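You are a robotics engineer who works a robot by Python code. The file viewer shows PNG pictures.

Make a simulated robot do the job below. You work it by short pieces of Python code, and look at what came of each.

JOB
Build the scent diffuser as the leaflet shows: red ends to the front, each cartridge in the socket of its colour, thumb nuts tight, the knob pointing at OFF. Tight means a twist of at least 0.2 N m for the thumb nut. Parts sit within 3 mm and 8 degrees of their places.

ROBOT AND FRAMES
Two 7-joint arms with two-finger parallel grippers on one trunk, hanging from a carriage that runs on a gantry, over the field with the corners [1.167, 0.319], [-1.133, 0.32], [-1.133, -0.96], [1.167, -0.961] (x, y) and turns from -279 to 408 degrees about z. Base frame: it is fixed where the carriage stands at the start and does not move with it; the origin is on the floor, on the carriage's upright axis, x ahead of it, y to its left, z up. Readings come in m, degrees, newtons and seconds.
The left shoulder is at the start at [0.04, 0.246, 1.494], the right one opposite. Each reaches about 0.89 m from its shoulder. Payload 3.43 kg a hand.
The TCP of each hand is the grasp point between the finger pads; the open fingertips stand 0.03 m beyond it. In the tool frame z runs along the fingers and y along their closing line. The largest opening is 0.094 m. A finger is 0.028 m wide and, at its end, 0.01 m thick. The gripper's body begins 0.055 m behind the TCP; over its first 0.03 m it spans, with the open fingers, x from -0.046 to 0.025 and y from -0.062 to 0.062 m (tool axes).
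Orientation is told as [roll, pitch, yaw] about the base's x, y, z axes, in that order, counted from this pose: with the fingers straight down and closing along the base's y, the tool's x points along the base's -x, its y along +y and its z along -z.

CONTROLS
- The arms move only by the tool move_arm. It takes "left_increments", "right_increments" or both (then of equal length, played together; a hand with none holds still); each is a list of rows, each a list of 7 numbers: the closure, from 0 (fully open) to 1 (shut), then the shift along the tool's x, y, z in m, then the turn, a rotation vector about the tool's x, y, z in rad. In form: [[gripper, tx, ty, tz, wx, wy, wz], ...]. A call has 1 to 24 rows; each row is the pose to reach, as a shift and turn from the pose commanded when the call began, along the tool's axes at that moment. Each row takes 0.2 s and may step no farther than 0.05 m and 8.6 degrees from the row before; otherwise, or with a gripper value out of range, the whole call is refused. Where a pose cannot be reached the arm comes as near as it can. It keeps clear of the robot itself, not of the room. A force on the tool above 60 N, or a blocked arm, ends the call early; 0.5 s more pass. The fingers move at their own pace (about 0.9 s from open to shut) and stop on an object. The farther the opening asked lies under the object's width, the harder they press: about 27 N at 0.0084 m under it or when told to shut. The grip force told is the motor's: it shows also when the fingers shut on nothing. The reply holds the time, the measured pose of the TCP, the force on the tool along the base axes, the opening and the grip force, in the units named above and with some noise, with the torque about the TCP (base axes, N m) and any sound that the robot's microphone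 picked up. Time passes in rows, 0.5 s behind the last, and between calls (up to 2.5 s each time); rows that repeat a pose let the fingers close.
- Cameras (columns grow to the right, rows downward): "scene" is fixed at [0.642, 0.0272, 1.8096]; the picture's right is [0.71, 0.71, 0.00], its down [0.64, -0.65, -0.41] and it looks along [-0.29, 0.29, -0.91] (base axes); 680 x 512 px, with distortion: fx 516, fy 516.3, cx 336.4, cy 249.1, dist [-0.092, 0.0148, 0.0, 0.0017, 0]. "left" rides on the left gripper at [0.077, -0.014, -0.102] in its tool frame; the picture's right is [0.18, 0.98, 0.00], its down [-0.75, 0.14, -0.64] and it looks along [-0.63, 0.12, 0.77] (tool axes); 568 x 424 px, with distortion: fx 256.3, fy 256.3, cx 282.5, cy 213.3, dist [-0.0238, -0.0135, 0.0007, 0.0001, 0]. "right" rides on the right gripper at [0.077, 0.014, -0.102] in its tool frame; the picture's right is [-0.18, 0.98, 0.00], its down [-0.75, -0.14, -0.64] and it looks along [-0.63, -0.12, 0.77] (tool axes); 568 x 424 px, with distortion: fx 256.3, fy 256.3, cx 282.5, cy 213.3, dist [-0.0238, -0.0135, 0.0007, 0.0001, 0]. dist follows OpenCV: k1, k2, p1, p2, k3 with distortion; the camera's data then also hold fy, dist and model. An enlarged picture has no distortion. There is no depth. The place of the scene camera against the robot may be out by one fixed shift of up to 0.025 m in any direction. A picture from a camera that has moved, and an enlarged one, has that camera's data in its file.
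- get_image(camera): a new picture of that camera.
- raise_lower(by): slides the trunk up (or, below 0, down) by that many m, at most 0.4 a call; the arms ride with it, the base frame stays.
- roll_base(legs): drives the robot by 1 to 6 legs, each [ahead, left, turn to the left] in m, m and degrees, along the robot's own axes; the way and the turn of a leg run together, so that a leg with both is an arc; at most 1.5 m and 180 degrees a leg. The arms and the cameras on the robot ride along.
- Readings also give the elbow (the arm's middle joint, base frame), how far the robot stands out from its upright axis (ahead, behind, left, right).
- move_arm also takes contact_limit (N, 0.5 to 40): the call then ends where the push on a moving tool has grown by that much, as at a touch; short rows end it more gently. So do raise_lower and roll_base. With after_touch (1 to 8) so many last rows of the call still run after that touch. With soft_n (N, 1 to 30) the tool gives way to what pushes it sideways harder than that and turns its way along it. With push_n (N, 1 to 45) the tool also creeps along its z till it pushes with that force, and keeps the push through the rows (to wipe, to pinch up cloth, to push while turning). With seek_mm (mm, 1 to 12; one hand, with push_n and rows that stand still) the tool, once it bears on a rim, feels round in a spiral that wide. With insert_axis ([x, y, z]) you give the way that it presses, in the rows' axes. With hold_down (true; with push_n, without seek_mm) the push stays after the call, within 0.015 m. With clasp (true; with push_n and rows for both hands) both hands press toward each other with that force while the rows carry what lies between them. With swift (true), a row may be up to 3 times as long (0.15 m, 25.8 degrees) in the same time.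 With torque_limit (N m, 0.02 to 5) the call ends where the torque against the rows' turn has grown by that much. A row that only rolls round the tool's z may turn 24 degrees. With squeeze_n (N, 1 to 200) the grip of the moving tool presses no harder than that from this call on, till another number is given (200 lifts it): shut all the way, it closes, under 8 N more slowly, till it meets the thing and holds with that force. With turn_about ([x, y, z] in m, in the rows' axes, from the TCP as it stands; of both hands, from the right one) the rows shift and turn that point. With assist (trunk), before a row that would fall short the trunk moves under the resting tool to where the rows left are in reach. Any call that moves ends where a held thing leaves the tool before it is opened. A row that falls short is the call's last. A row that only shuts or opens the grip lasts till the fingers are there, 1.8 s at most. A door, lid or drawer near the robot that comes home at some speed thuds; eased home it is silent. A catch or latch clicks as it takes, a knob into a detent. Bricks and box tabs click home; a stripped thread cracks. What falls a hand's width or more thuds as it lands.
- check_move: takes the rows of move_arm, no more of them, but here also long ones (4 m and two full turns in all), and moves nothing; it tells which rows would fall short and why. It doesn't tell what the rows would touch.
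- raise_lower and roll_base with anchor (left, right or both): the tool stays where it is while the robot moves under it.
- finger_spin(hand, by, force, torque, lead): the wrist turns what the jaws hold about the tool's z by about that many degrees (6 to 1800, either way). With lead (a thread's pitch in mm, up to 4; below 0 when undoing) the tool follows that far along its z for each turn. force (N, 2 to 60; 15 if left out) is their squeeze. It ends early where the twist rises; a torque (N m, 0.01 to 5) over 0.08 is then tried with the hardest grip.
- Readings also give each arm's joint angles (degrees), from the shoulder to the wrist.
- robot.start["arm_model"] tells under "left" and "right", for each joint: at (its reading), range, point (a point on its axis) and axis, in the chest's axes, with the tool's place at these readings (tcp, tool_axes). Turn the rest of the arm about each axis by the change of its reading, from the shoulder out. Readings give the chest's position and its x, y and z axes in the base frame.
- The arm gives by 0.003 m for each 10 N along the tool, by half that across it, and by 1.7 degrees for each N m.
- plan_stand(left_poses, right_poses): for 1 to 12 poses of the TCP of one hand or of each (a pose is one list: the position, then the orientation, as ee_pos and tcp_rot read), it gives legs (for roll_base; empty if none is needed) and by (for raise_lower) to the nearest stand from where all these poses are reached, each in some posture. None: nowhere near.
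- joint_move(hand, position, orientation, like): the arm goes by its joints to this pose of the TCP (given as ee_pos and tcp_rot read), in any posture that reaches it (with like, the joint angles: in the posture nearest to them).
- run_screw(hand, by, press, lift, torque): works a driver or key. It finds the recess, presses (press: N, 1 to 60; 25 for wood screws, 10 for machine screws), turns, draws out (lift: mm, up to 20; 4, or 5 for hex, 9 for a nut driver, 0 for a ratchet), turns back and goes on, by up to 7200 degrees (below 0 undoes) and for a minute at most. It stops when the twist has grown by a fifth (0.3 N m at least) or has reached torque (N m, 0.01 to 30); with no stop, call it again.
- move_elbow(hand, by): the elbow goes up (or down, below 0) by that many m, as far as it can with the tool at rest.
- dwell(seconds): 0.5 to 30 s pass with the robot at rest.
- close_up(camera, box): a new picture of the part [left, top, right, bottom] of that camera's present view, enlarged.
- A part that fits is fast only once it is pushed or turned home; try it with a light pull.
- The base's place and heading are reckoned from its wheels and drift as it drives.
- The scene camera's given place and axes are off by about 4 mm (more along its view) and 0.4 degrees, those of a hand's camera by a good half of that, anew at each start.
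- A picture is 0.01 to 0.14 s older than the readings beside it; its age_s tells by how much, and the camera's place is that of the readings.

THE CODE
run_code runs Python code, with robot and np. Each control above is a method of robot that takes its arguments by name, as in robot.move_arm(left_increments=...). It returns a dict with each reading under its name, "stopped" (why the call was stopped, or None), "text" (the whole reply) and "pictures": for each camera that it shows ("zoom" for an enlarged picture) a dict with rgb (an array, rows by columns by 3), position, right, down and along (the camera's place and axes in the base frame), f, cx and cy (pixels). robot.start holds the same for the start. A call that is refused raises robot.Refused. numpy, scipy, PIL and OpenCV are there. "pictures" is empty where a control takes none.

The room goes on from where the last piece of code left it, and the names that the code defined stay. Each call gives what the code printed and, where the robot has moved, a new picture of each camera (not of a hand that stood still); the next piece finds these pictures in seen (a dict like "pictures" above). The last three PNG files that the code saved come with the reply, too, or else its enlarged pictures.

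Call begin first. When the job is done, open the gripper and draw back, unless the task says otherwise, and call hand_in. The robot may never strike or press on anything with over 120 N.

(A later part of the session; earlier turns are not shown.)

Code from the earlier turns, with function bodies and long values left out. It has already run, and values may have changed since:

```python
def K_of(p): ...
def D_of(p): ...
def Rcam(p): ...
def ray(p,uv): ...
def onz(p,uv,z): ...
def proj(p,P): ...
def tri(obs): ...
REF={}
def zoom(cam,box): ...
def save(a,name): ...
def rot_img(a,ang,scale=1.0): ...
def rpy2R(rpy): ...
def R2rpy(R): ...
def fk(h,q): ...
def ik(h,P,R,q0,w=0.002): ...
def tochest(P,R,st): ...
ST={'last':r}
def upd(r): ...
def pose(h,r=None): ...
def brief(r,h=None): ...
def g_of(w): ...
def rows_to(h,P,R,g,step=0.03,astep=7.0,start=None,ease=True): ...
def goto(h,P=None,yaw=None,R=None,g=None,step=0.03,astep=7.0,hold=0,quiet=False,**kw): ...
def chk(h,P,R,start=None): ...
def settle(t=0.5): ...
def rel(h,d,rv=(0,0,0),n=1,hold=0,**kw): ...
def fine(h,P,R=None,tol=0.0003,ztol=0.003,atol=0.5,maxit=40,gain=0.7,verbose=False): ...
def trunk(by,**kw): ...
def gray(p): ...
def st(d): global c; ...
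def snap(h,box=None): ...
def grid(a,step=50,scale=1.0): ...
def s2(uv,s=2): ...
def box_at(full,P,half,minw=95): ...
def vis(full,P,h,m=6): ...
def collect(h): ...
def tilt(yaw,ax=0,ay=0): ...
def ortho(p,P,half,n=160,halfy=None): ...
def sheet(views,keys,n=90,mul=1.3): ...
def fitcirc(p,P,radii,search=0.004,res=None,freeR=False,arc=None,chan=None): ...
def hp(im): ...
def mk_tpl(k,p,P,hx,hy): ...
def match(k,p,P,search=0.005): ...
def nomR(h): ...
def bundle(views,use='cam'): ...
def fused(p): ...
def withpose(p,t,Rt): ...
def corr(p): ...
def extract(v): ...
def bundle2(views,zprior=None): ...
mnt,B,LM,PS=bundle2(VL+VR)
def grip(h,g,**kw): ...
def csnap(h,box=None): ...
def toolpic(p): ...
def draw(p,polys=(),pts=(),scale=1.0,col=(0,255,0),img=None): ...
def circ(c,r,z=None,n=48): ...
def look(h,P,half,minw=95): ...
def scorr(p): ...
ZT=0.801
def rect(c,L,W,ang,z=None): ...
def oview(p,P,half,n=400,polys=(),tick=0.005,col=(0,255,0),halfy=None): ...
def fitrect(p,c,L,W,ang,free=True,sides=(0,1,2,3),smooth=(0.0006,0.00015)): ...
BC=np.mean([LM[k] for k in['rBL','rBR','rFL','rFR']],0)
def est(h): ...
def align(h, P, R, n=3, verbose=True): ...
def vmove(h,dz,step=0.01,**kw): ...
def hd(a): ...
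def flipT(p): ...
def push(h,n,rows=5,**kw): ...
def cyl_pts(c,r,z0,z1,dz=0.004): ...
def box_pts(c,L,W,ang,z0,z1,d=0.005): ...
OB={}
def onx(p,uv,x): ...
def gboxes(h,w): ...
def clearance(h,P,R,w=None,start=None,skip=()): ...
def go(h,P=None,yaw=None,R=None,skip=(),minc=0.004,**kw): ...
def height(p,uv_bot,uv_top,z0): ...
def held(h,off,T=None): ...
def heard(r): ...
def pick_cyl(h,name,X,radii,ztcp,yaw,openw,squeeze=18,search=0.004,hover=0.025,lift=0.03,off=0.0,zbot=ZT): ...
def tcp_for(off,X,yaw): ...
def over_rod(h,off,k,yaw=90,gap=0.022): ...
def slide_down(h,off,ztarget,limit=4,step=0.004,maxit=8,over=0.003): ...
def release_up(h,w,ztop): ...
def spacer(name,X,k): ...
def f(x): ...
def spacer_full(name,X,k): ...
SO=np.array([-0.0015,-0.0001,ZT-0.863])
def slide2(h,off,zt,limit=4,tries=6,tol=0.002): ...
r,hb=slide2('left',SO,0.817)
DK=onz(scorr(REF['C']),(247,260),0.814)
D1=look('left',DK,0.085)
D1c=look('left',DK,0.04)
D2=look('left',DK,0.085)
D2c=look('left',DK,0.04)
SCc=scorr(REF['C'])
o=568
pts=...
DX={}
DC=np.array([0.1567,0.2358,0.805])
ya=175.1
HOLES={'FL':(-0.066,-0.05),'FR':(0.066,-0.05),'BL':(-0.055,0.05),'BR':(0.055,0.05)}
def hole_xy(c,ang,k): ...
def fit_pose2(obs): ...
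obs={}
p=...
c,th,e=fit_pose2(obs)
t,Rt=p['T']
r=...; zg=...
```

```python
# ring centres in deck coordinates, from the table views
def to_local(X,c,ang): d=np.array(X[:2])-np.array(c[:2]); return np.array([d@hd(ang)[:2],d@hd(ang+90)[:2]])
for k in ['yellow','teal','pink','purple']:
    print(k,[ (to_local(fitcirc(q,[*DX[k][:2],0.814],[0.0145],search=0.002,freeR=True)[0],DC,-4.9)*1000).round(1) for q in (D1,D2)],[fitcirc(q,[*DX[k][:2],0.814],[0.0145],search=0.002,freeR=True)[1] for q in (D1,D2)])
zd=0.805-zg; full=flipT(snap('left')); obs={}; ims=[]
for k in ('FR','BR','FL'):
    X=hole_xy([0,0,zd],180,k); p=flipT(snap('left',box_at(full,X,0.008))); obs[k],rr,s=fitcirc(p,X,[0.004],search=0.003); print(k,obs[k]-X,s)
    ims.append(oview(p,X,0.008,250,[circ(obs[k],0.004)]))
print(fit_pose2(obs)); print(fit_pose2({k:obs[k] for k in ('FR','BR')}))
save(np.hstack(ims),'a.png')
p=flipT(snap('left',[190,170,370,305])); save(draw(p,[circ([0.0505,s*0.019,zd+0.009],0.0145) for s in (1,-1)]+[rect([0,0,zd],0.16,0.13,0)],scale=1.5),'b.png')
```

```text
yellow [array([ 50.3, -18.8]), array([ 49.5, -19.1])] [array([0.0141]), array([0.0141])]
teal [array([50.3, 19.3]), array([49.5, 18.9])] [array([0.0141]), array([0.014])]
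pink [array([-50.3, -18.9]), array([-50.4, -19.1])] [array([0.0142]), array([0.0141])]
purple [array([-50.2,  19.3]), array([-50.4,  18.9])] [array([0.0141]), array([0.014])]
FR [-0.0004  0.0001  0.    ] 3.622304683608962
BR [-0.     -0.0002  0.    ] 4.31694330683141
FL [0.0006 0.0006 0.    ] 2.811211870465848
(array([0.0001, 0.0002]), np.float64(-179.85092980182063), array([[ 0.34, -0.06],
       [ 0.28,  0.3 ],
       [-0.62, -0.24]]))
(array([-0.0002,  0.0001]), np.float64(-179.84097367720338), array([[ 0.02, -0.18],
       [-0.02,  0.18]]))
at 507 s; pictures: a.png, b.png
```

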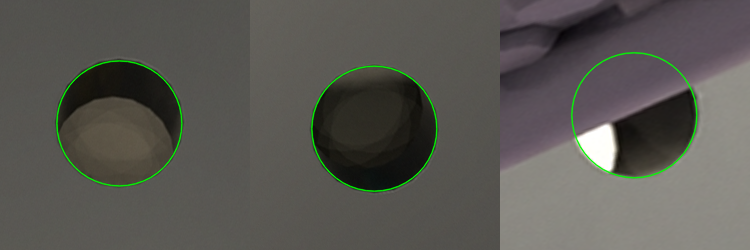

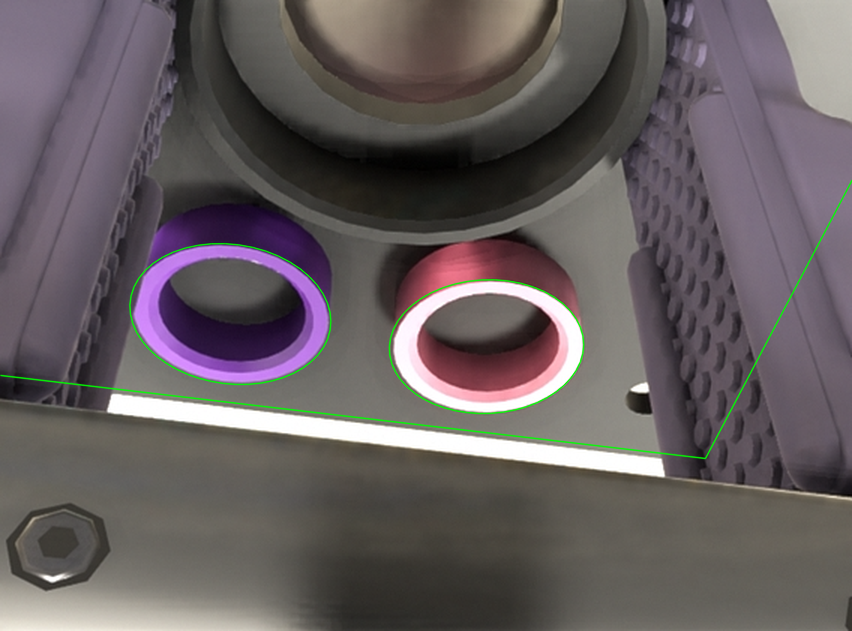

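```python
DO=np.array([-0.0001,0.0001,ZT-zg]); yd=179.77
go('left',[0.157,0.24,0.985],yaw=178,quiet=True,step=0.015)
go('left',[BC[0],BC[1],0.985],yaw=yd,quiet=True,step=0.015)
P=tcp_for(DO,[BC[0],BC[1],0.9277+0.005],yd)
go('left',P,yaw=yd,quiet=True,step=0.004,contact_limit=3)
align('left',P,rpy2R([0,0,yd]),n=2)
def deck_check():
    ims=[];out={}
    for k in ('FR','BR'):
        X=LM['r'+k]; p=look('left',X,0.008); c,_,s=fitcirc(p,X,[0.002],search=0.002)
        hb=held('left',hole_xy(DO,180.15,k),p['T']); out[k]=c-hb; print(k,'rod-hole',((c-hb)*1000).round(1),round(s,1))
        ims.append(oview(p,X,0.008,300,[circ(c,0.002),circ(hb,0.004),circ(hb+[0,0,0.004],0.004)]))
    save(np.hstack(ims),'a.png'); return out
o_=deck_check()
```

```text
align err [-1.1  0.9  0.5] [ -0.   -0.1 179.7]
FR rod-hole [ 1.  -0.8 -5.3] 2.1
BR rod-hole [ 0.7 -0.  -5.4] 3.7
at 514 s; pictures: scene, left, a.png
```

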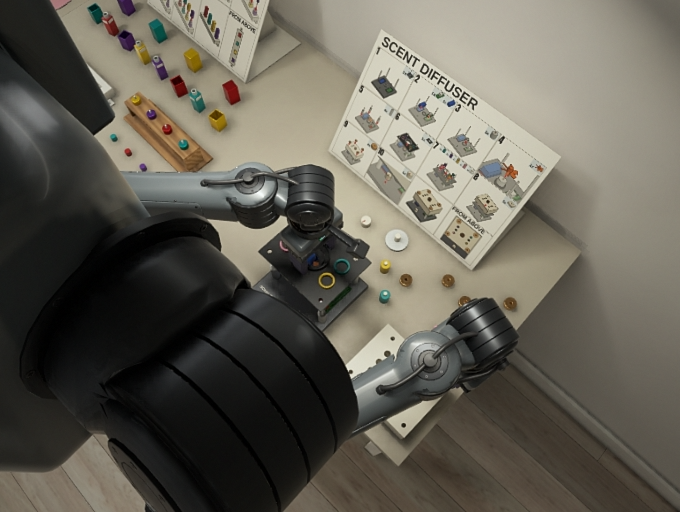

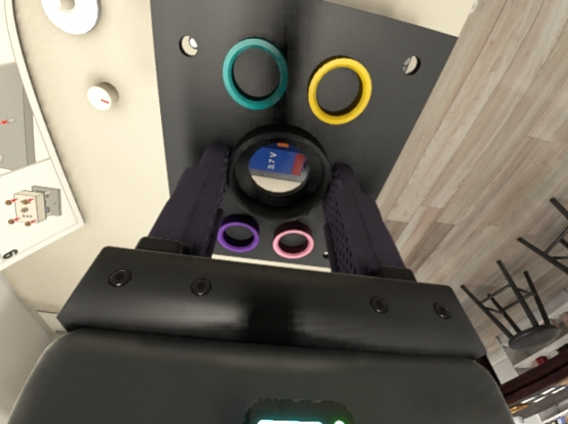

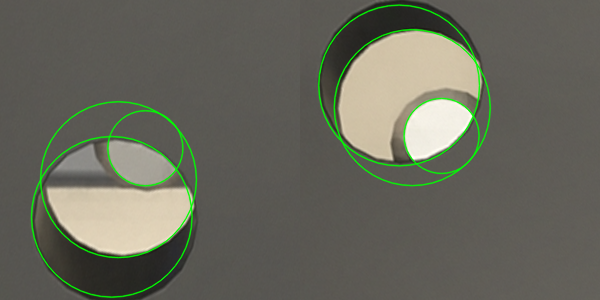

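```python
rel('left',[0.0008,-0.0004,-0.003],n=2,hold=1,contact_limit=3)
o_=deck_check(); d=np.mean(list(o_.values()),0)
if np.hypot(d[0],d[1])>0.0005: rel('left',[d[0]*0.8,d[1]*0.8,0],hold=1)
r=vmove('left',-0.012,step=0.001,contact_limit=3); brief(r,'left'); print(held('left',DO))
```

```text
FR rod-hole [ 0.1  1.2 -1.6] 2.3
BR rod-hole [-0.1  0.8 -1.7] 7.5
left p [0.3622, 0.2587, 0.9543] rot [0.0, 0.0, 179.7] F [-0.4, -1.0, -1.5] T [0.01, 0.03, -0.03] w 0.0575 gf 26.9 q [-0.8, 1.0, -47.3, 91.3, -0.8, -90.1, 135.2]
  TXT: left joints allow a turn about the tool's z of: [360.0, -100.0]
[0.3617 0.2592 0.9182]
at 518 s; pictures: scene, left, a.png
```

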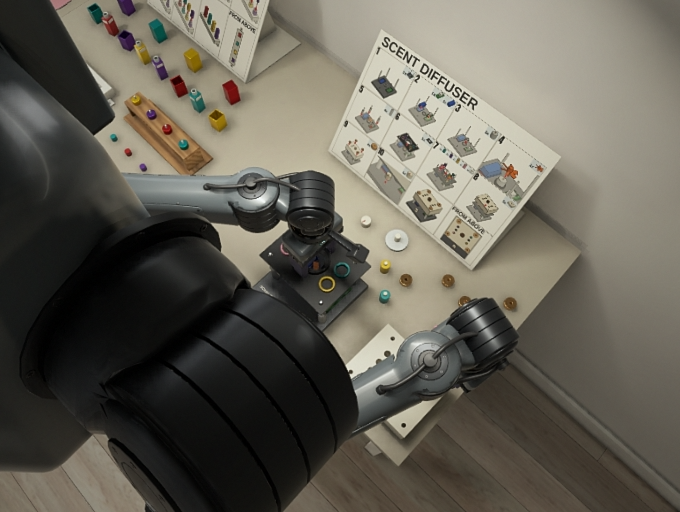

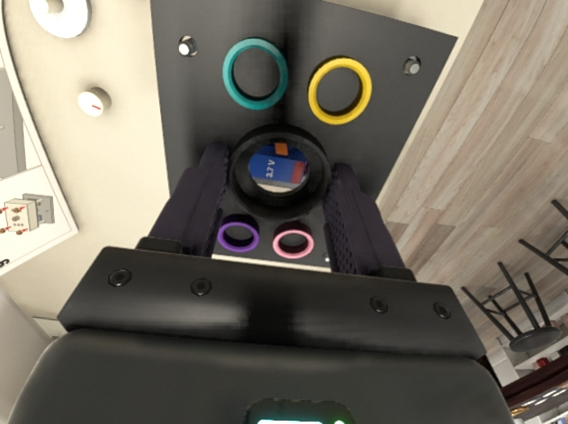

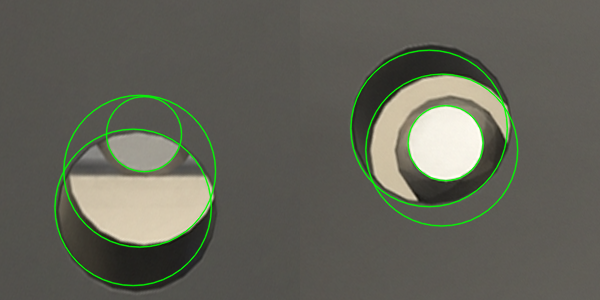

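```python
r,hb=slide2('left',DO,0.863)
print(hb)
if abs(hb[2]-0.863)<0.002:
    r=push('left',4); brief(r,'left'); print(held('left',DO))
    vmove('left',0.001)
    release_up('left',0.07,0.975)
    settle(); q=look('left',[BC[0],BC[1],0.867],0.085)
    polys=[circ(hole_xy([BC[0],BC[1],0.867],-0.08,k),0.004) for k in HOLES]+[circ([BC[0]+sx*0.05,BC[1]+sy*0.019,0.876],0.0141) for sx in(1,-1) for sy in (1,-1)]
    save(draw(q,polys,scale=1.5),'a.png')
```

```text
bottom [0.3625 0.2591 0.8674] F [0.1, 0.1, -0.5]  []
 bottom [0.3623 0.2605 0.8639] F [-0.9, -0.4, -0.4] stop []
[0.3623 0.2605 0.8639]
left p [0.362, 0.2589, 0.8998] rot [-0.2, -0.1, 179.6] F [-0.4, -0.4, 3.7] T [-0.21, -0.05, 0.03] w 0.0575 gf 26.6 q [1.0, 0.6, -47.5, 80.7, -5.7, -80.8, 140.2]
  TXT: left joints allow a turn about the tool's z of: [360.0, -80.0]
[0.3621 0.2589 0.8635]
at 530 s; pictures: scene, left, a.png
```

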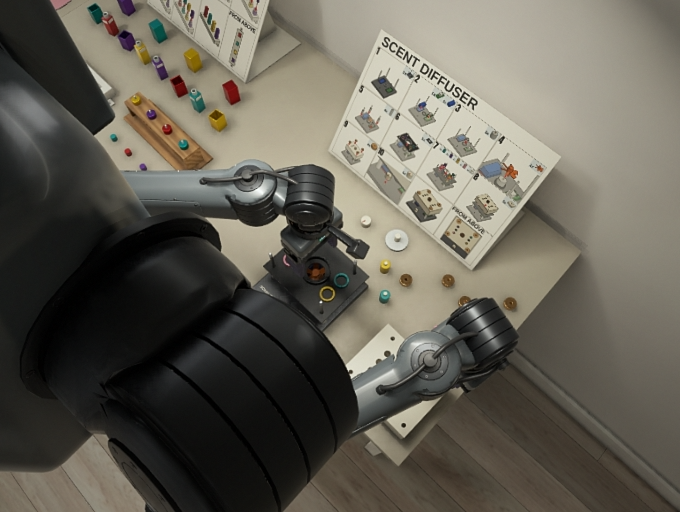

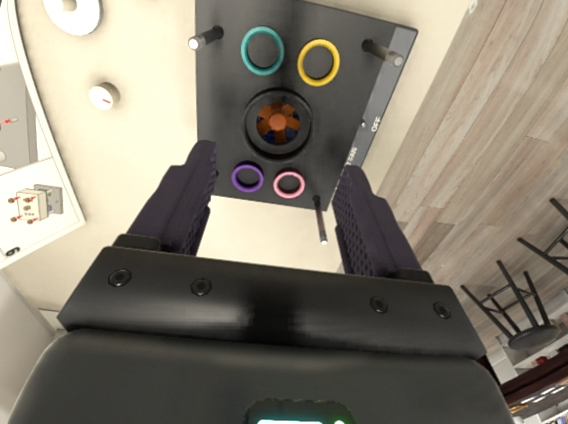

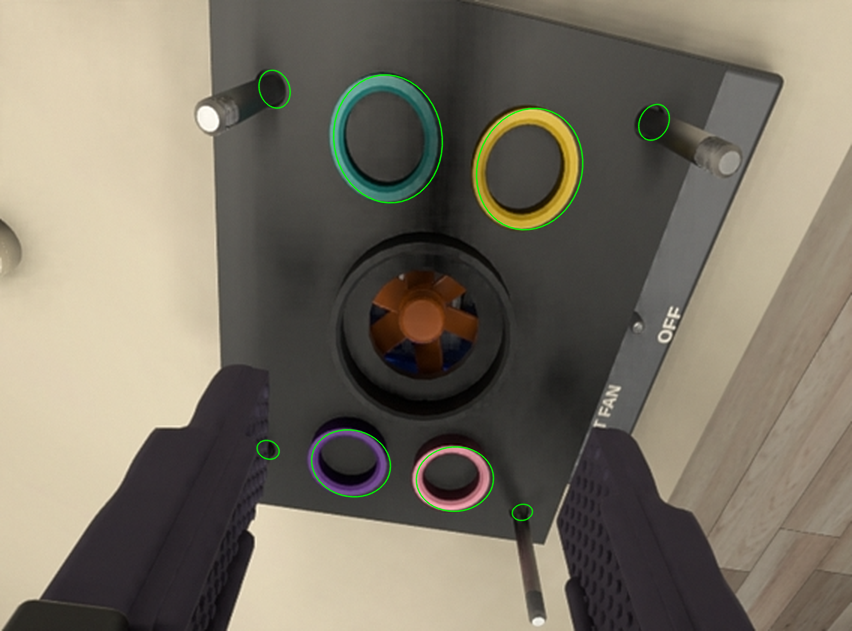

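```python
OB['deck']=np.vstack([box_pts(BC,0.16,0.13,0,0.863,0.867),cyl_pts(BC,0.029,0.867,0.878)]+[cyl_pts([BC[0]+sx*0.05,BC[1]+sy*0.019],0.0141,0.867,0.876) for sx in(1,-1) for sy in (1,-1)])
for k in ['fan','motor','batt','cube']: OB.pop(k,None)
go('left',[0.13,0.28,0.98],yaw=100,quiet=True)
E_=scorr(REF['E'])
G={k:onz(E_,uv,z) for k,uv,z in [('yellow',(161,155),0.839),('teal',(159,262),0.839),('pink',(348,389),0.839),('purple',(393,463),0.839),('pad',(204,58),0.823),('n1',(234,211),0.811),('n2',(384,214),0.811),('n3',(444,291),0.811),('n4',(607,296),0.811)]}
print(G)
go('right',[0.48,0.37,0.975],yaw=90,g=g_of(0.07),quiet=True)
go('right',[0.47,0.39,0.95],yaw=90,quiet=True); settle()
A1={k:look('right',G[k]-[0,0,0.012],0.024 if k!='pad' else 0.03) for k in ['yellow','teal','pad','n1']}
go('right',[0.49,0.40,0.95],yaw=165,quiet=True); settle()
A2={k:look('right',G[k]-[0,0,0.012],0.024 if k!='pad' else 0.03) for k in ['yellow','teal','pad','n1']}
save(np.vstack([np.hstack([A[k]['rgb'] for k in ['yellow','pad','n1']]) for A in (A1,A2)]),'a.png')
```

```text
{'yellow': array([0.4412, 0.3764, 0.839 ]), 'teal': array([0.4835, 0.3283, 0.839 ]), 'pink': array([0.6043, 0.3466, 0.839 ]), 'purple': array([0.6471, 0.3325, 0.839 ]), 'pad': array([0.4142, 0.4459, 0.823 ]), 'n1': array([0.4888, 0.3904, 0.811 ]), 'n2': array([0.5515, 0.4498, 0.811 ]), 'n3': array([0.6054, 0.4378, 0.811 ]), 'n4': array([0.6729, 0.5003, 0.811 ])}
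at 539 s; pictures: scene, right, left, a.png
```

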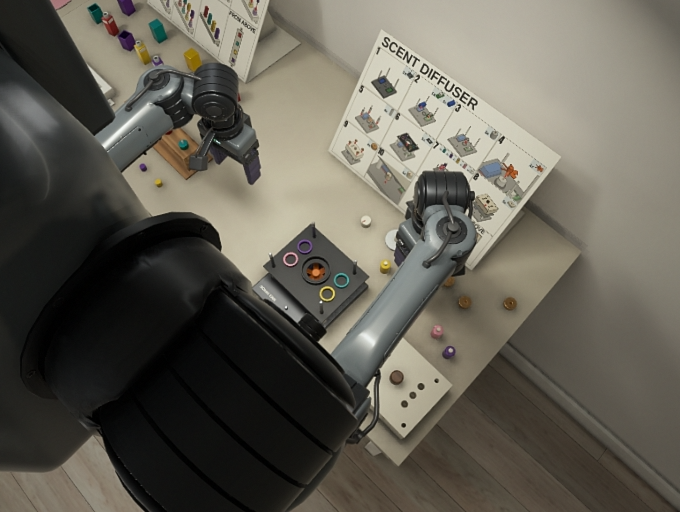

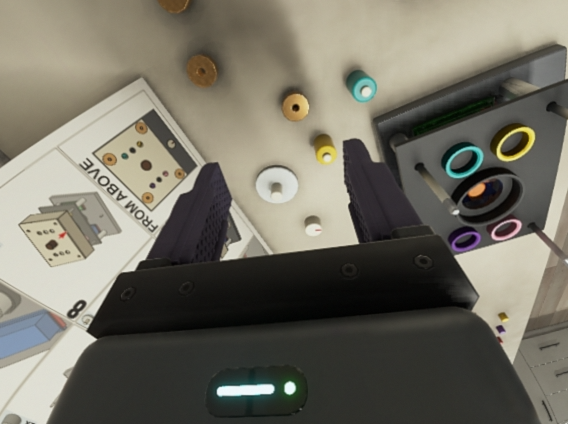

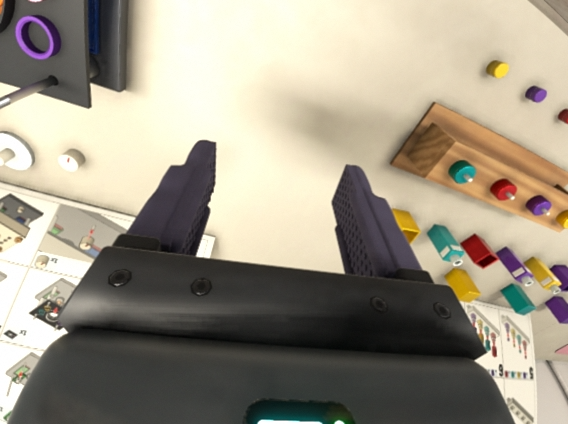

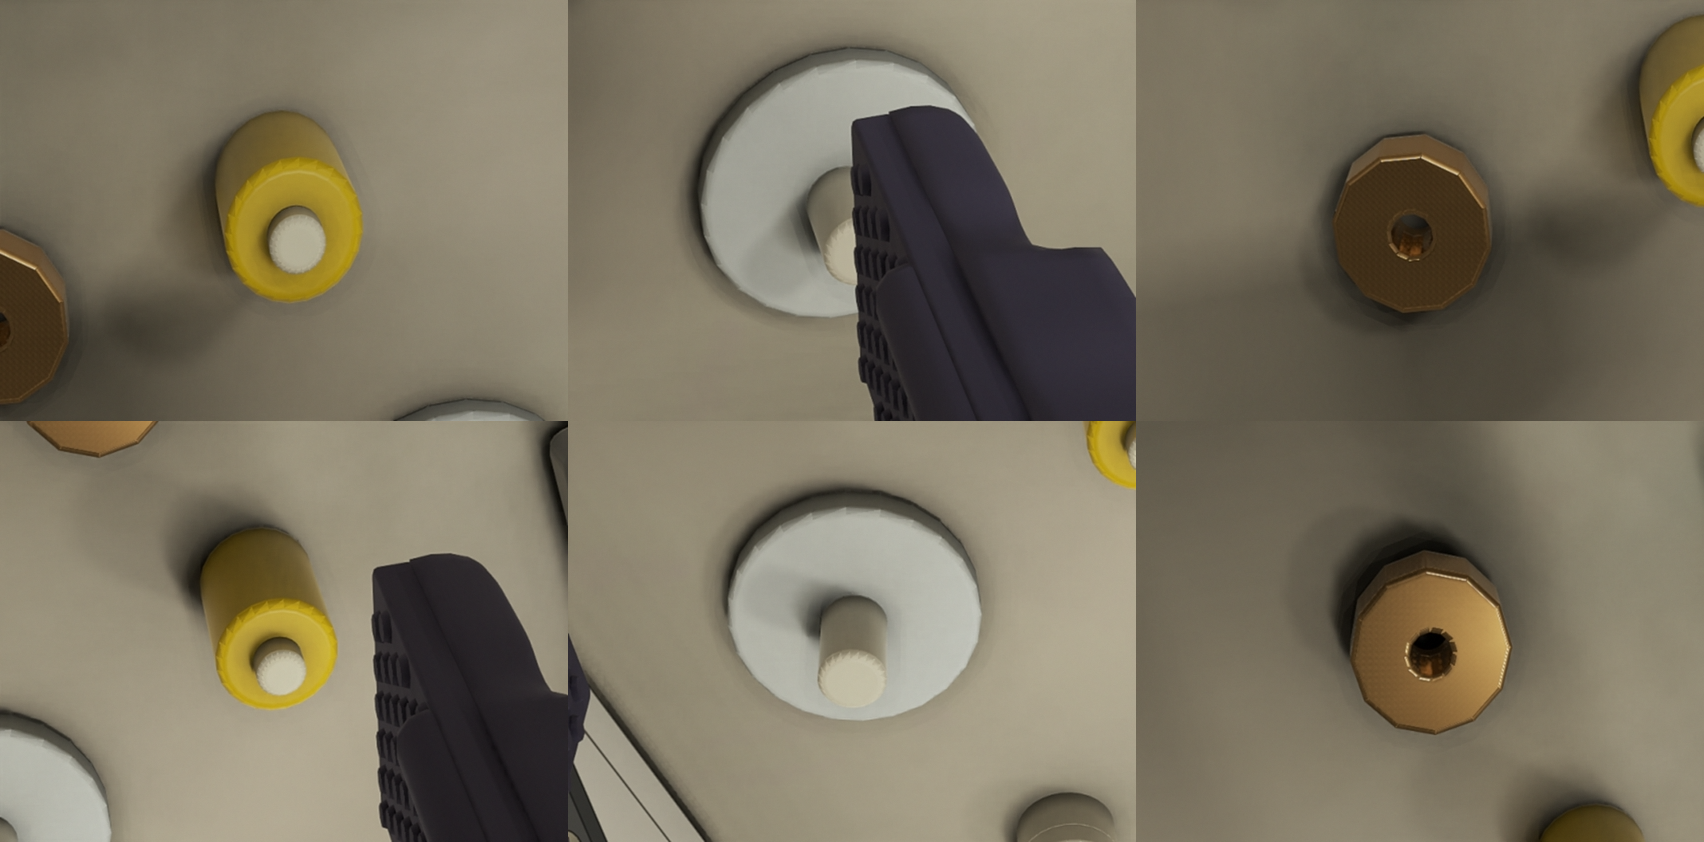

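```python
o=568;v=421
print('wick',tri([(A1['yellow'],(297,245)),(A2['yellow'],(281,673-v)),(E_,(161,155))]))
print('body top',tri([(A1['yellow'],(294,234)),(A2['yellow'],(277,660-v))]))
print('pad stem',tri([(A2['pad'],(852-o,680-v)),(E_,(204,58))]))
print('pad disc',tri([(A2['pad'],(854-o,613-v)),(E_,(201,73))]))
print('nut',tri([(A1['n1'],(1412-2*o,235)),(A2['n1'],(1431-2*o,653-v)),(E_,(234,211))]))
for z in (0.831,0.833,0.835):
    print(z,[fitcirc(A['yellow'],[0.441,0.377,z],[0.0095],search=0.003,freeR=True) for A in (A1,A2)])
print(height(A2['yellow'],(259,526-v),(274,600-v),ZT))
print('pad',fitcirc(A2['pad'],[0.414,0.446,0.806],[0.0235],search=0.003,freeR=True),fitcirc(A2['pad'],[0.414,0.446,0.824],[0.0055],search=0.003,freeR=True))
print('nut',[fitcirc(A['n1'],[0.4888,0.3904,0.811],[0.0125,0.004],search=0.003,freeR=True) for A in (A1,A2)],height(A1['n1'],(1418-2*o,134),(1417-2*o,154),ZT))
```

```text
wick (array([0.4402, 0.3781, 0.836 ]), [0.0002, 0.0005, 0.0006])
body top (array([0.4401, 0.3782, 0.8317]), [0.0002, 0.0002])
pad stem (array([0.415 , 0.4447, 0.8272]), [0.0006, 0.0006])
pad disc (array([0.4154, 0.4449, 0.8056]), [0.0002, 0.0002])
nut (array([0.4891, 0.3889, 0.814 ]), [0.0003, 0.0002, 0.0004])
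0.831 [(array([0.4403, 0.3778, 0.831 ]), array([0.0098]), np.float64(2.9733178945937837)), (array([0.4406, 0.3783, 0.831 ]), array([0.01]), np.float64(3.2186696274704523))]
0.833 [(array([0.4404, 0.3772, 0.833 ]), array([0.0098]), np.float64(2.9841979631803617)), (array([0.4417, 0.3782, 0.833 ]), array([0.0099]), np.float64(3.2267630497722326))]
0.835 [(array([0.4405, 0.3766, 0.835 ]), array([0.0097]), np.float64(2.9937043476412595)), (array([0.4428, 0.3781, 0.835 ]), array([0.0098]), np.float64(3.23991110637484))]
0.02894013070424306
pad (array([0.415 , 0.4437, 0.806 ]), array([0.0233]), np.float64(1.9607687461637267)) (array([0.4142, 0.4469, 0.824 ]), array([0.0055]), np.float64(1.2838962698580656))
nut [(array([0.4896, 0.3897, 0.811 ]), array([0.0125, 0.004 ]), np.float64(3.9976376323556364)), (array([0.4879, 0.3888, 0.811 ]), array([0.0123, 0.0038]), np.float64(6.245838157762237))] 0.010174823526709953
at 539 s; pictures: none, as the robot has not moved
```

```python
G={k:onz(E_,uv,z) for k,uv,z in [('yellow',(161,155),0.836),('teal',(159,262),0.836),('pink',(348,389),0.836),('purple',(393,463),0.836),('pad',(204,58),0.826),('n1',(234,211),0.812),('n2',(384,214),0.812),('n3',(444,291),0.812),('n4',(607,296),0.812)]}
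for k in ['yellow','teal','pink','purple']: OB[k]=np.vstack([cyl_pts(G[k],0.01,ZT,0.831),cyl_pts(G[k],0.004,0.831,0.836)])
OB['pad']=np.vstack([cyl_pts(G['pad'],0.024,ZT,0.806),cyl_pts(G['pad'],0.006,0.806,0.826)])
for k in ['n1','n2','n3','n4']: OB[k]=cyl_pts(G[k],0.013,ZT,0.813)
F_=scorr(REF['F'])
cv=[onz(F_,uv,0.843) for uv in [(294,49),(119,223),(353,462),(527,271)]]; print(np.array(cv))
OB['cover']=box_pts(np.mean(cv,0),0.164,0.134,np.degrees(np.arctan2(*(cv[2]-cv[1])[[1,0]])),ZT,0.853); OB['coverknob']=cyl_pts(np.mean(cv,0),0.013,0.85,0.875)
SOCK={'yellow':(0.05,-0.019),'teal':(0.05,0.019),'pink':(-0.05,-0.019),'purple':(-0.05,0.019)}
def scan(h,P,w,skip=(),yaws=range(0,271,15)):
    out=[]
    for y in yaws:
        R=rpy2R([0,0,y]); old=ST['last'][h+'_gripper_width']; ST['last'][h+'_gripper_width']=w
        c=clearance(h,P,R,start=(np.array(P)+[0,0,0.004],R),skip=skip); ST['last'][h+'_gripper_width']=old; out.append((y,round(c[0]*1000),c[1]))
    return out
for k in ['yellow','teal','pink','purple']: print(k,G[k],scan('right',[*G[k][:2],0.846],0.036,(k,)))
print('pad',scan('right',[*G['pad'][:2],0.841],0.03,('pad',)))
for k in SOCK: print('sock',k,scan('right',[BC[0]+SOCK[k][0],BC[1]+SOCK[k][1],0.912],0.028,yaws=(75,90,105)))
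```

```text
[[0.5289 0.287  0.843 ]
 [0.5266 0.1564 0.843 ]
 [0.6881 0.1543 0.843 ]
 [0.6906 0.2843 0.843 ]]
yellow [0.4406 0.3775 0.836 ] [(0, 3, 'rBR'), (15, 3, 'rBR'), (30, 7, 'rBR'), (45, 16, 'n1'), (60, 3, 'rBR'), (75, 3, 'rBR'), (90, 3, 'rBR'), (105, 3, 'rBR'), (120, 3, 'rBR'), (135, 3, 'rBR'), (150, 4, 'rBR'), (165, 4, 'rBR'), (180, 3, 'rBR'), (195, 0, 'rBR'), (210, 3, 'rBR'), (225, 4, 'rBR'), (240, 8, 'rBR'), (255, 7, 'n1'), (270, 6, 'rBR')]
teal [0.483  0.3292 0.836 ] [(0, 7, 'rBR'), (15, 3, 'rBR'), (30, 3, 'rBR'), (45, 3, 'rBR'), (60, 4, 'rBR'), (75, 3, 'rBR'), (90, 1, 'rBR'), (105, 3, 'rBR'), (120, 2, 'rBR'), (135, 0, 'rBR'), (150, 0, 'rBR'), (165, 3, 'rBR'), (180, 4, 'rBR'), (195, 7, 'rBR'), (210, 5, 'rBR'), (225, 3, 'rBR'), (240, 1, 'rBR'), (255, 0, 'rBR'), (270, 1, 'rBR')]
pink [0.6042 0.3476 0.836 ] [(0, 20, 'purple'), (15, 14, 'purple'), (30, 7, 'purple'), (45, 4, 'purple'), (60, 6, 'purple'), (75, 7, 'purple'), (90, 6, 'purple'), (105, 5, 'purple'), (120, 10, 'purple'), (135, 17, 'purple'), (150, 22, 'purple'), (165, 24, 'cover'), (180, 20, 'purple'), (195, 14, 'purple'), (210, 7, 'purple'), (225, 4, 'purple'), (240, 6, 'purple'), (255, 7, 'purple'), (270, 6, 'purple')]
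purple [0.6471 0.3335 0.836 ] [(0, 12, 'cover'), (15, 10, 'cover'), (30, 8, 'pink'), (45, 5, 'pink'), (60, 6, 'pink'), (75, 7, 'pink'), (90, 5, 'pink'), (105, 5, 'pink'), (120, 10, 'pink'), (135, 12, 'cover'), (150, 10, 'cover'), (165, 10, 'cover'), (180, 12, 'cover'), (195, 10, 'cover'), (210, 8, 'pink'), (225, 5, 'pink'), (240, 6, 'pink'), (255, 7, 'pink'), (270, 5, 'pink')]
pad [(0, 28, 'yellow'), (15, 31, 'yellow'), (30, 30, 'yellow'), (45, 28, 'yellow'), (60, 30, 'yellow'), (75, 33, 'rBR'), (90, 27, 'rBR'), (105, 23, 'rBR'), (120, 27, 'rBR'), (135, 38, 'knob'), (150, 34, 'yellow'), (165, 29, 'yellow'), (180, 28, 'yellow'), (195, 31, 'yellow'), (210, 30, 'yellow'), (225, 28, 'yellow'), (240, 30, 'yellow'), (255, 29, 'leaflet'), (270, 28, 'leaflet')]
sock yellow [(75, 4, 'deck'), (90, 4, 'deck'), (105, 4, 'deck')]
sock teal [(75, 4, 'deck'), (90, 4, 'deck'), (105, 4, 'deck')]
sock pink [(75, 4, 'deck'), (90, 4, 'deck'), (105, 4, 'deck')]
sock purple [(75, 4, 'deck'), (90, 4, 'deck'), (105, 4, 'deck')]
at 539 s; pictures: none, as the robot has not moved
```

```python
def over_ring(h,off,X,radii,yaw,gap,rpart,zcarry=0.985,arc=None,search=0.002):
    X=np.array(X,float); P=tcp_for(off,X+[0,0,gap],yaw); p0=pose(h)[0]
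    go(h,[p0[0],p0[1],zcarry],quiet=True,minc=0.002,step=0.015)
    go(h,[P[0],P[1],zcarry],yaw=yaw,quiet=True)
    go(h,P+[0,0,0.002],yaw=yaw,quiet=True,step=0.008); align(h,P,rpy2R([0,0,yaw]),n=1,verbose=False)
    p=look(h,X,max(radii)*1.4); c,_,s=fitcirc(p,X,radii,search=search,arc=arc); hb=held(h,off,p['T'])
    print('ring seen',((c-X)*1000).round(1),round(s,2),'part-ring',((hb-c)*1000).round(1),R2rpy(p['T'][1]).round(1))
    save(draw(p,[circ(c,r_) for r_ in radii]+[circ(hb,rpart)],col=(255,255,255)),'ring.png')
    return c-hb
def cart_pick(k,yaw):
    X=np.array([G[k][0],G[k][1],0.831])
    go('right',[X[0],X[1],0.97],yaw=yaw,g=g_of(0.036),quiet=True)
    return pick_cyl('right',k,X,[0.0099],0.849,yaw,0.036,search=0.003)
def sock(k): return np.array([BC[0]+SOCK[k][0],BC[1]+SOCK[k][1],0.876])
go('right',[0.49,0.38,0.97],yaw=180,quiet=True)
CO=cart_pick('teal',185)
d=over_ring('right',CO,sock('teal'),[0.0141],90,0.022,0.01)
```

```text
teal seen at [0.4827 0.3297 0.831 ] score 3.4 shift [-0.3  0.5  0. ]
before grip [ -1.    0.8 -17.3] tcp [0.4827 0.3304 0.8483]
gripped w 0.0186 F 15.3 zg 0.8483
in hand [ -1.1   0.1 -17.3] 2.13
ring seen [-0.8  0.2  0. ] 2.83 part-ring [ 0.9 -0.  21. ] [-0.  -0.1 90.2]
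at 555 s; pictures: scene, right, pick_teal.png, ring.png
```

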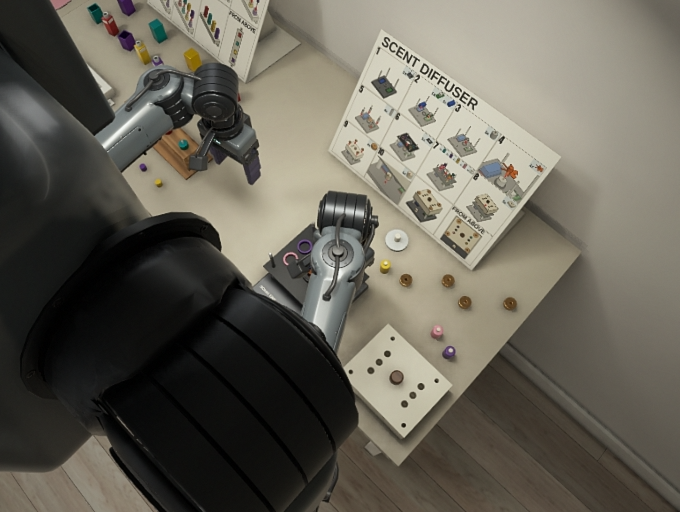

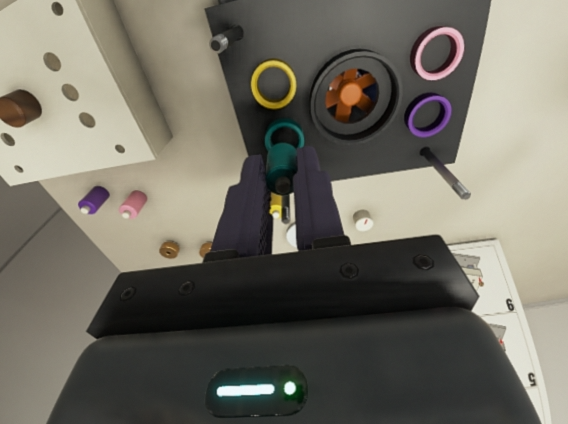

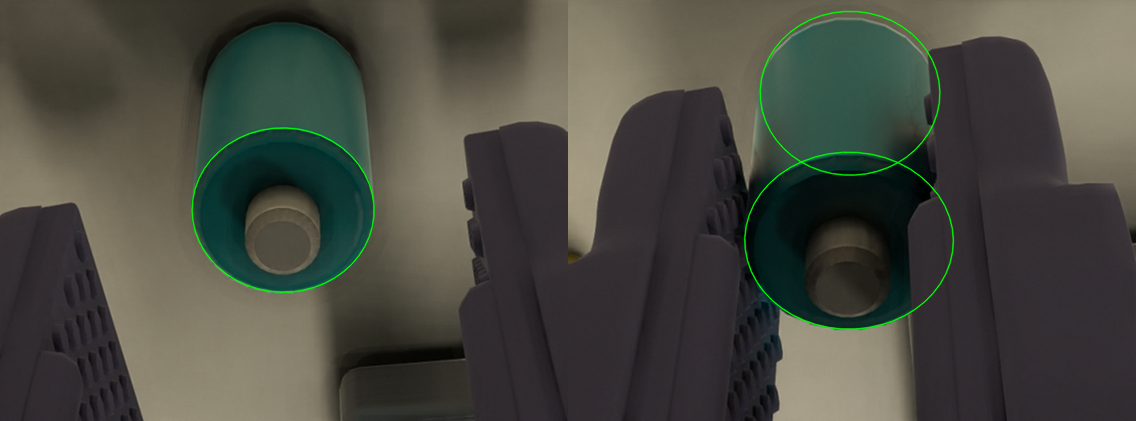

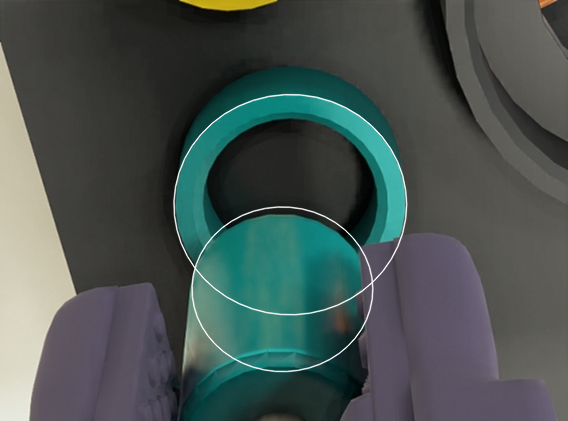

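```python
def seat(h,off,d,zfloor,pre=0.014,pushn=7):
    assert np.hypot(d[0],d[1])<0.0035
    r=rel(h,[d[0],d[1],-pre],n=4,hold=1,contact_limit=3)
    rem=held(h,off)[2]-zfloor
    r=vmove(h,-(rem+0.003),step=0.001,contact_limit=4); hb=held(h,off); print('touch at',hb,r[h+'_force'],'stop' if r['stopped'] else 'NO STOP',heard(r))
    if hb[2]-zfloor>0.002: return False
    r=push(h,pushn,rows=6); print('pressed',held(h,off),r[h+'_force'],heard(r))
    vmove(h,0.0003*pushn*0.8); return True
ok=seat('right',CO,d,0.867)
if ok:
    release_up('right',0.028,0.975); settle(); OB['c_teal']=cyl_pts(sock('teal'),0.01,0.867,0.902)
    q=look('right',sock('teal')+[0,0,0.01],0.025); save(draw(q,[circ(sock('teal'),0.0099,0.897),circ(sock('teal'),0.0141)],col=(255,255,255)),'a.png')
    CO=cart_pick('purple',135)
    d=over_ring('right',CO,sock('purple'),[0.0141],90,0.022,0.01)
```

```text
touch at [0.411  0.2769 0.8685] [-0.8, 0.4, 0.7] stop []
pressed [0.411  0.2771 0.8685] [0.6, -1.6, 5.1] []
purple seen at [0.6475 0.334  0.831 ] score 3.94 shift [0.5 0.5 0. ]
before grip [  0.7  -0.5 -18.1] tcp [0.6482 0.3326 0.8491]
gripped w 0.0188 F 14.8 zg 0.849
in hand [  1.   -0.1 -18. ] 2.34
ring seen [0.6 0.6 0. ] 2.54 part-ring [-0.3 -0.1 22.8] [ 0.1 -0.5 89.9]
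at 583 s; pictures: scene, right, a.png, pick_purple.png, ring.png
```

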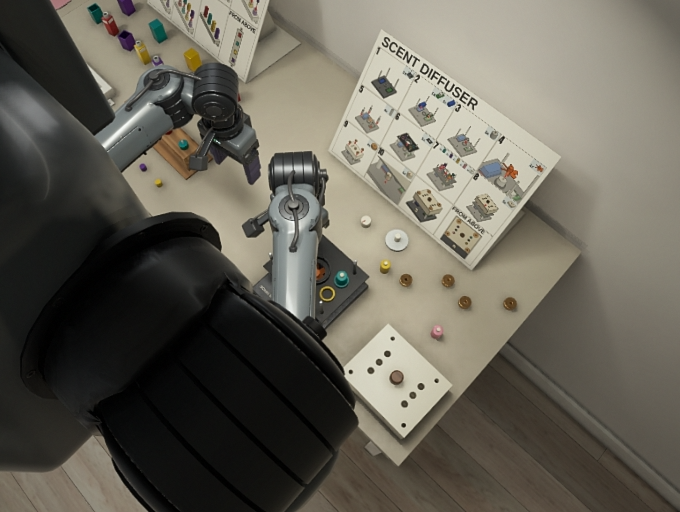

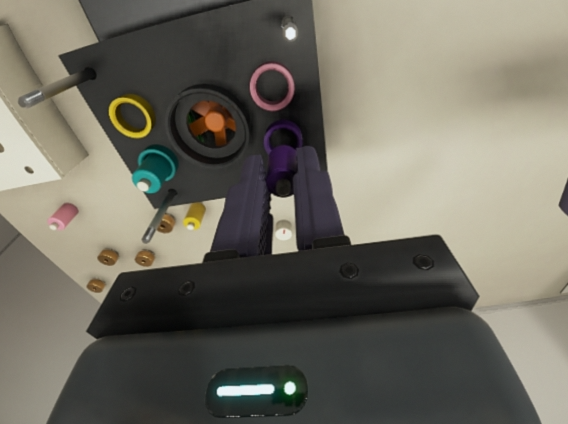

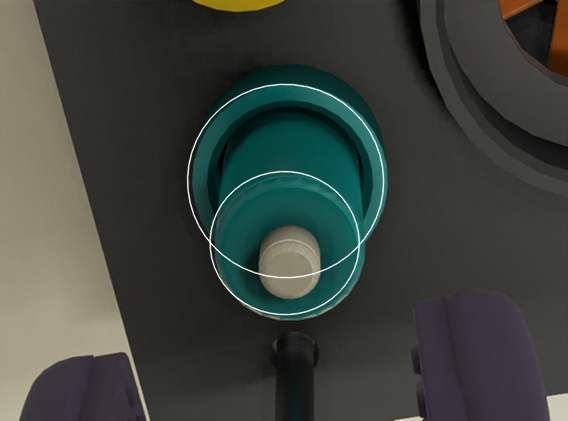

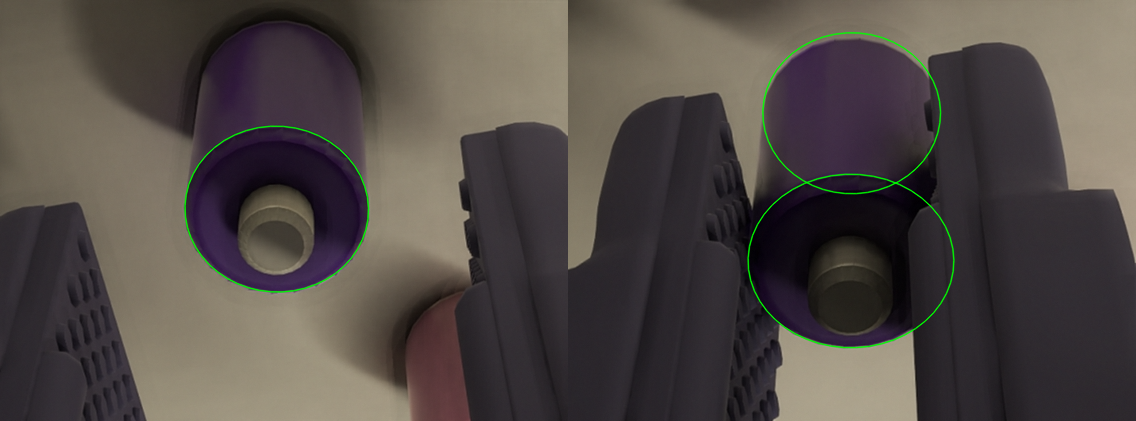

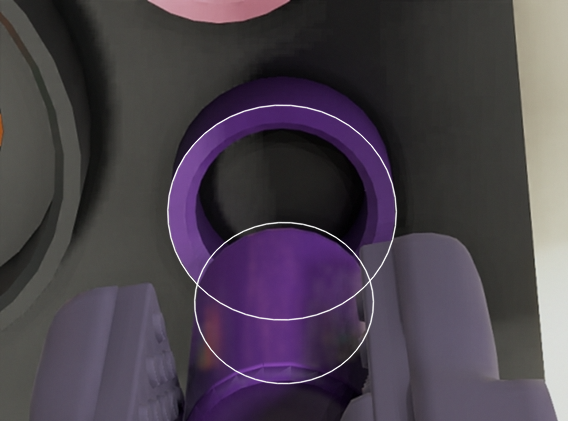

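```python
ok=seat('right',CO,d,0.867,pushn=12)
if ok:
    release_up('right',0.028,0.975); settle(); OB['c_purple']=cyl_pts(sock('purple'),0.01,0.867,0.902)
    q=look('right',sock('purple')+[0,0,0.01],0.025); save(draw(q,[circ(sock('purple'),0.0099,0.897),circ(sock('purple'),0.0141)],col=(255,255,255)),'a.png')
    CO=cart_pick('yellow',45)
    d=over_ring('right',CO,sock('yellow'),[0.0141],90,0.022,0.01)
```

```text
touch at [0.3124 0.2792 0.8687] [0.3, 0.1, -0.3] stop []
pressed [0.3121 0.2796 0.8685] [0.3, -1.5, 10.1] []
yellow seen at [0.44   0.3788 0.831 ] score 3.07 shift [-0.6  1.4  0. ]
before grip [ -0.6  -0.6 -17.3] tcp [0.4408 0.3789 0.8483]
gripped w 0.0188 F 15.7 zg 0.8483
in hand [ -0.4  -0.2 -17.3] 2.16
ring seen [ 0.9 -0.3  0. ] 2.94 part-ring [ 0.1 -0.2 20.9] [-0.3  0.  90.1]
at 609 s; pictures: scene, right, a.png, pick_yellow.png, ring.png
```

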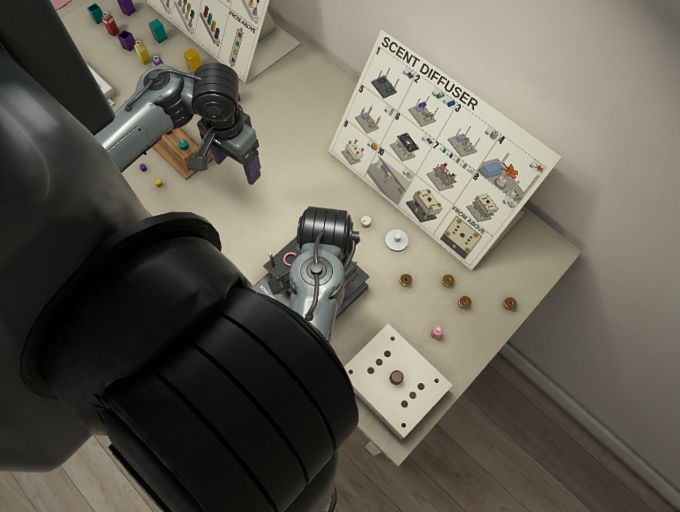

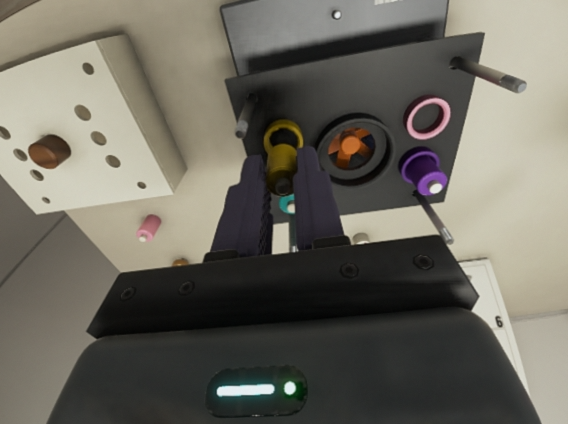

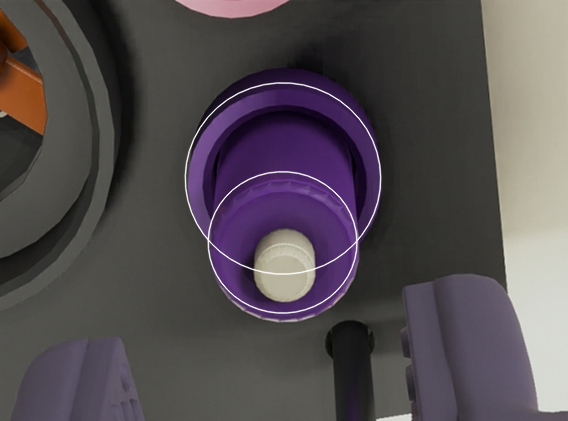

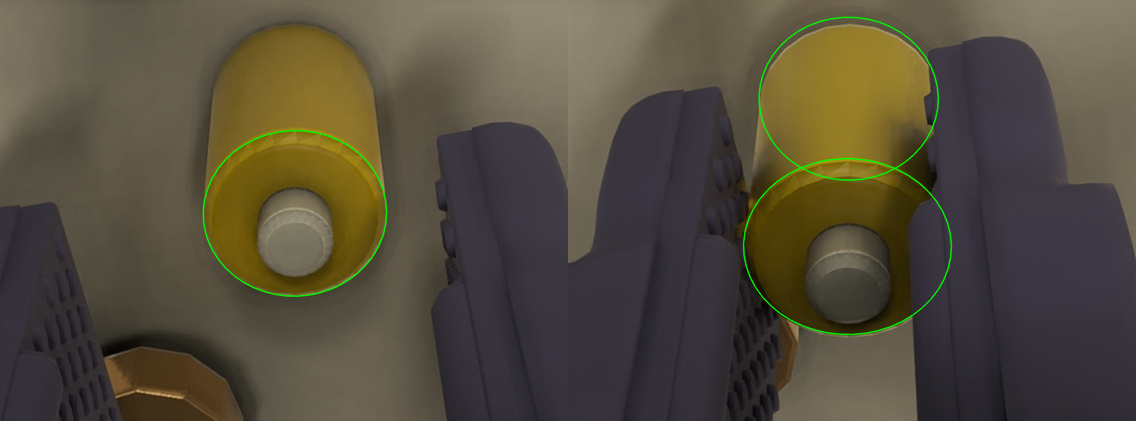

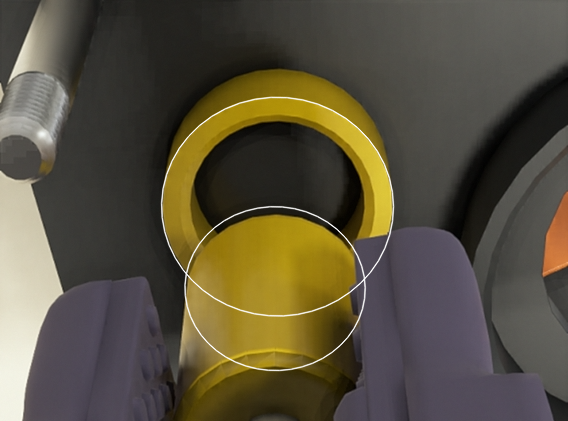

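```python
ok=seat('right',CO,d,0.868,pushn=6)
if ok:
    release_up('right',0.028,0.975); settle(); OB['c_yellow']=cyl_pts(sock('yellow'),0.01,0.867,0.902)
    CO=cart_pick('pink',150)
    d=over_ring('right',CO,sock('pink')+[0,0,0.001],[0.0141],90,0.022,0.01)
```

```text
touch at [0.4127 0.2396 0.8678] [-0.5, 0.1, -0.1] stop []
pressed [0.4127 0.2397 0.8677] [-0.3, -1.1, 6.4] []
pink seen at [0.6048 0.3491 0.831 ] score 2.77 shift [0.6 1.6 0. ]
before grip [ -1.5   0.8 -16.9] tcp [0.604  0.3494 0.8479]
gripped w 0.0188 F 16.0 zg 0.8479
in hand [ -0.9   0.1 -16.9] 2.05
ring seen [-1.2 -0.1  0. ] 2.29 part-ring [ 1.1 -0.7 19.6] [ 0.3  0.2 89.8]
at 637 s; pictures: scene, right, pick_pink.png, ring.png
```

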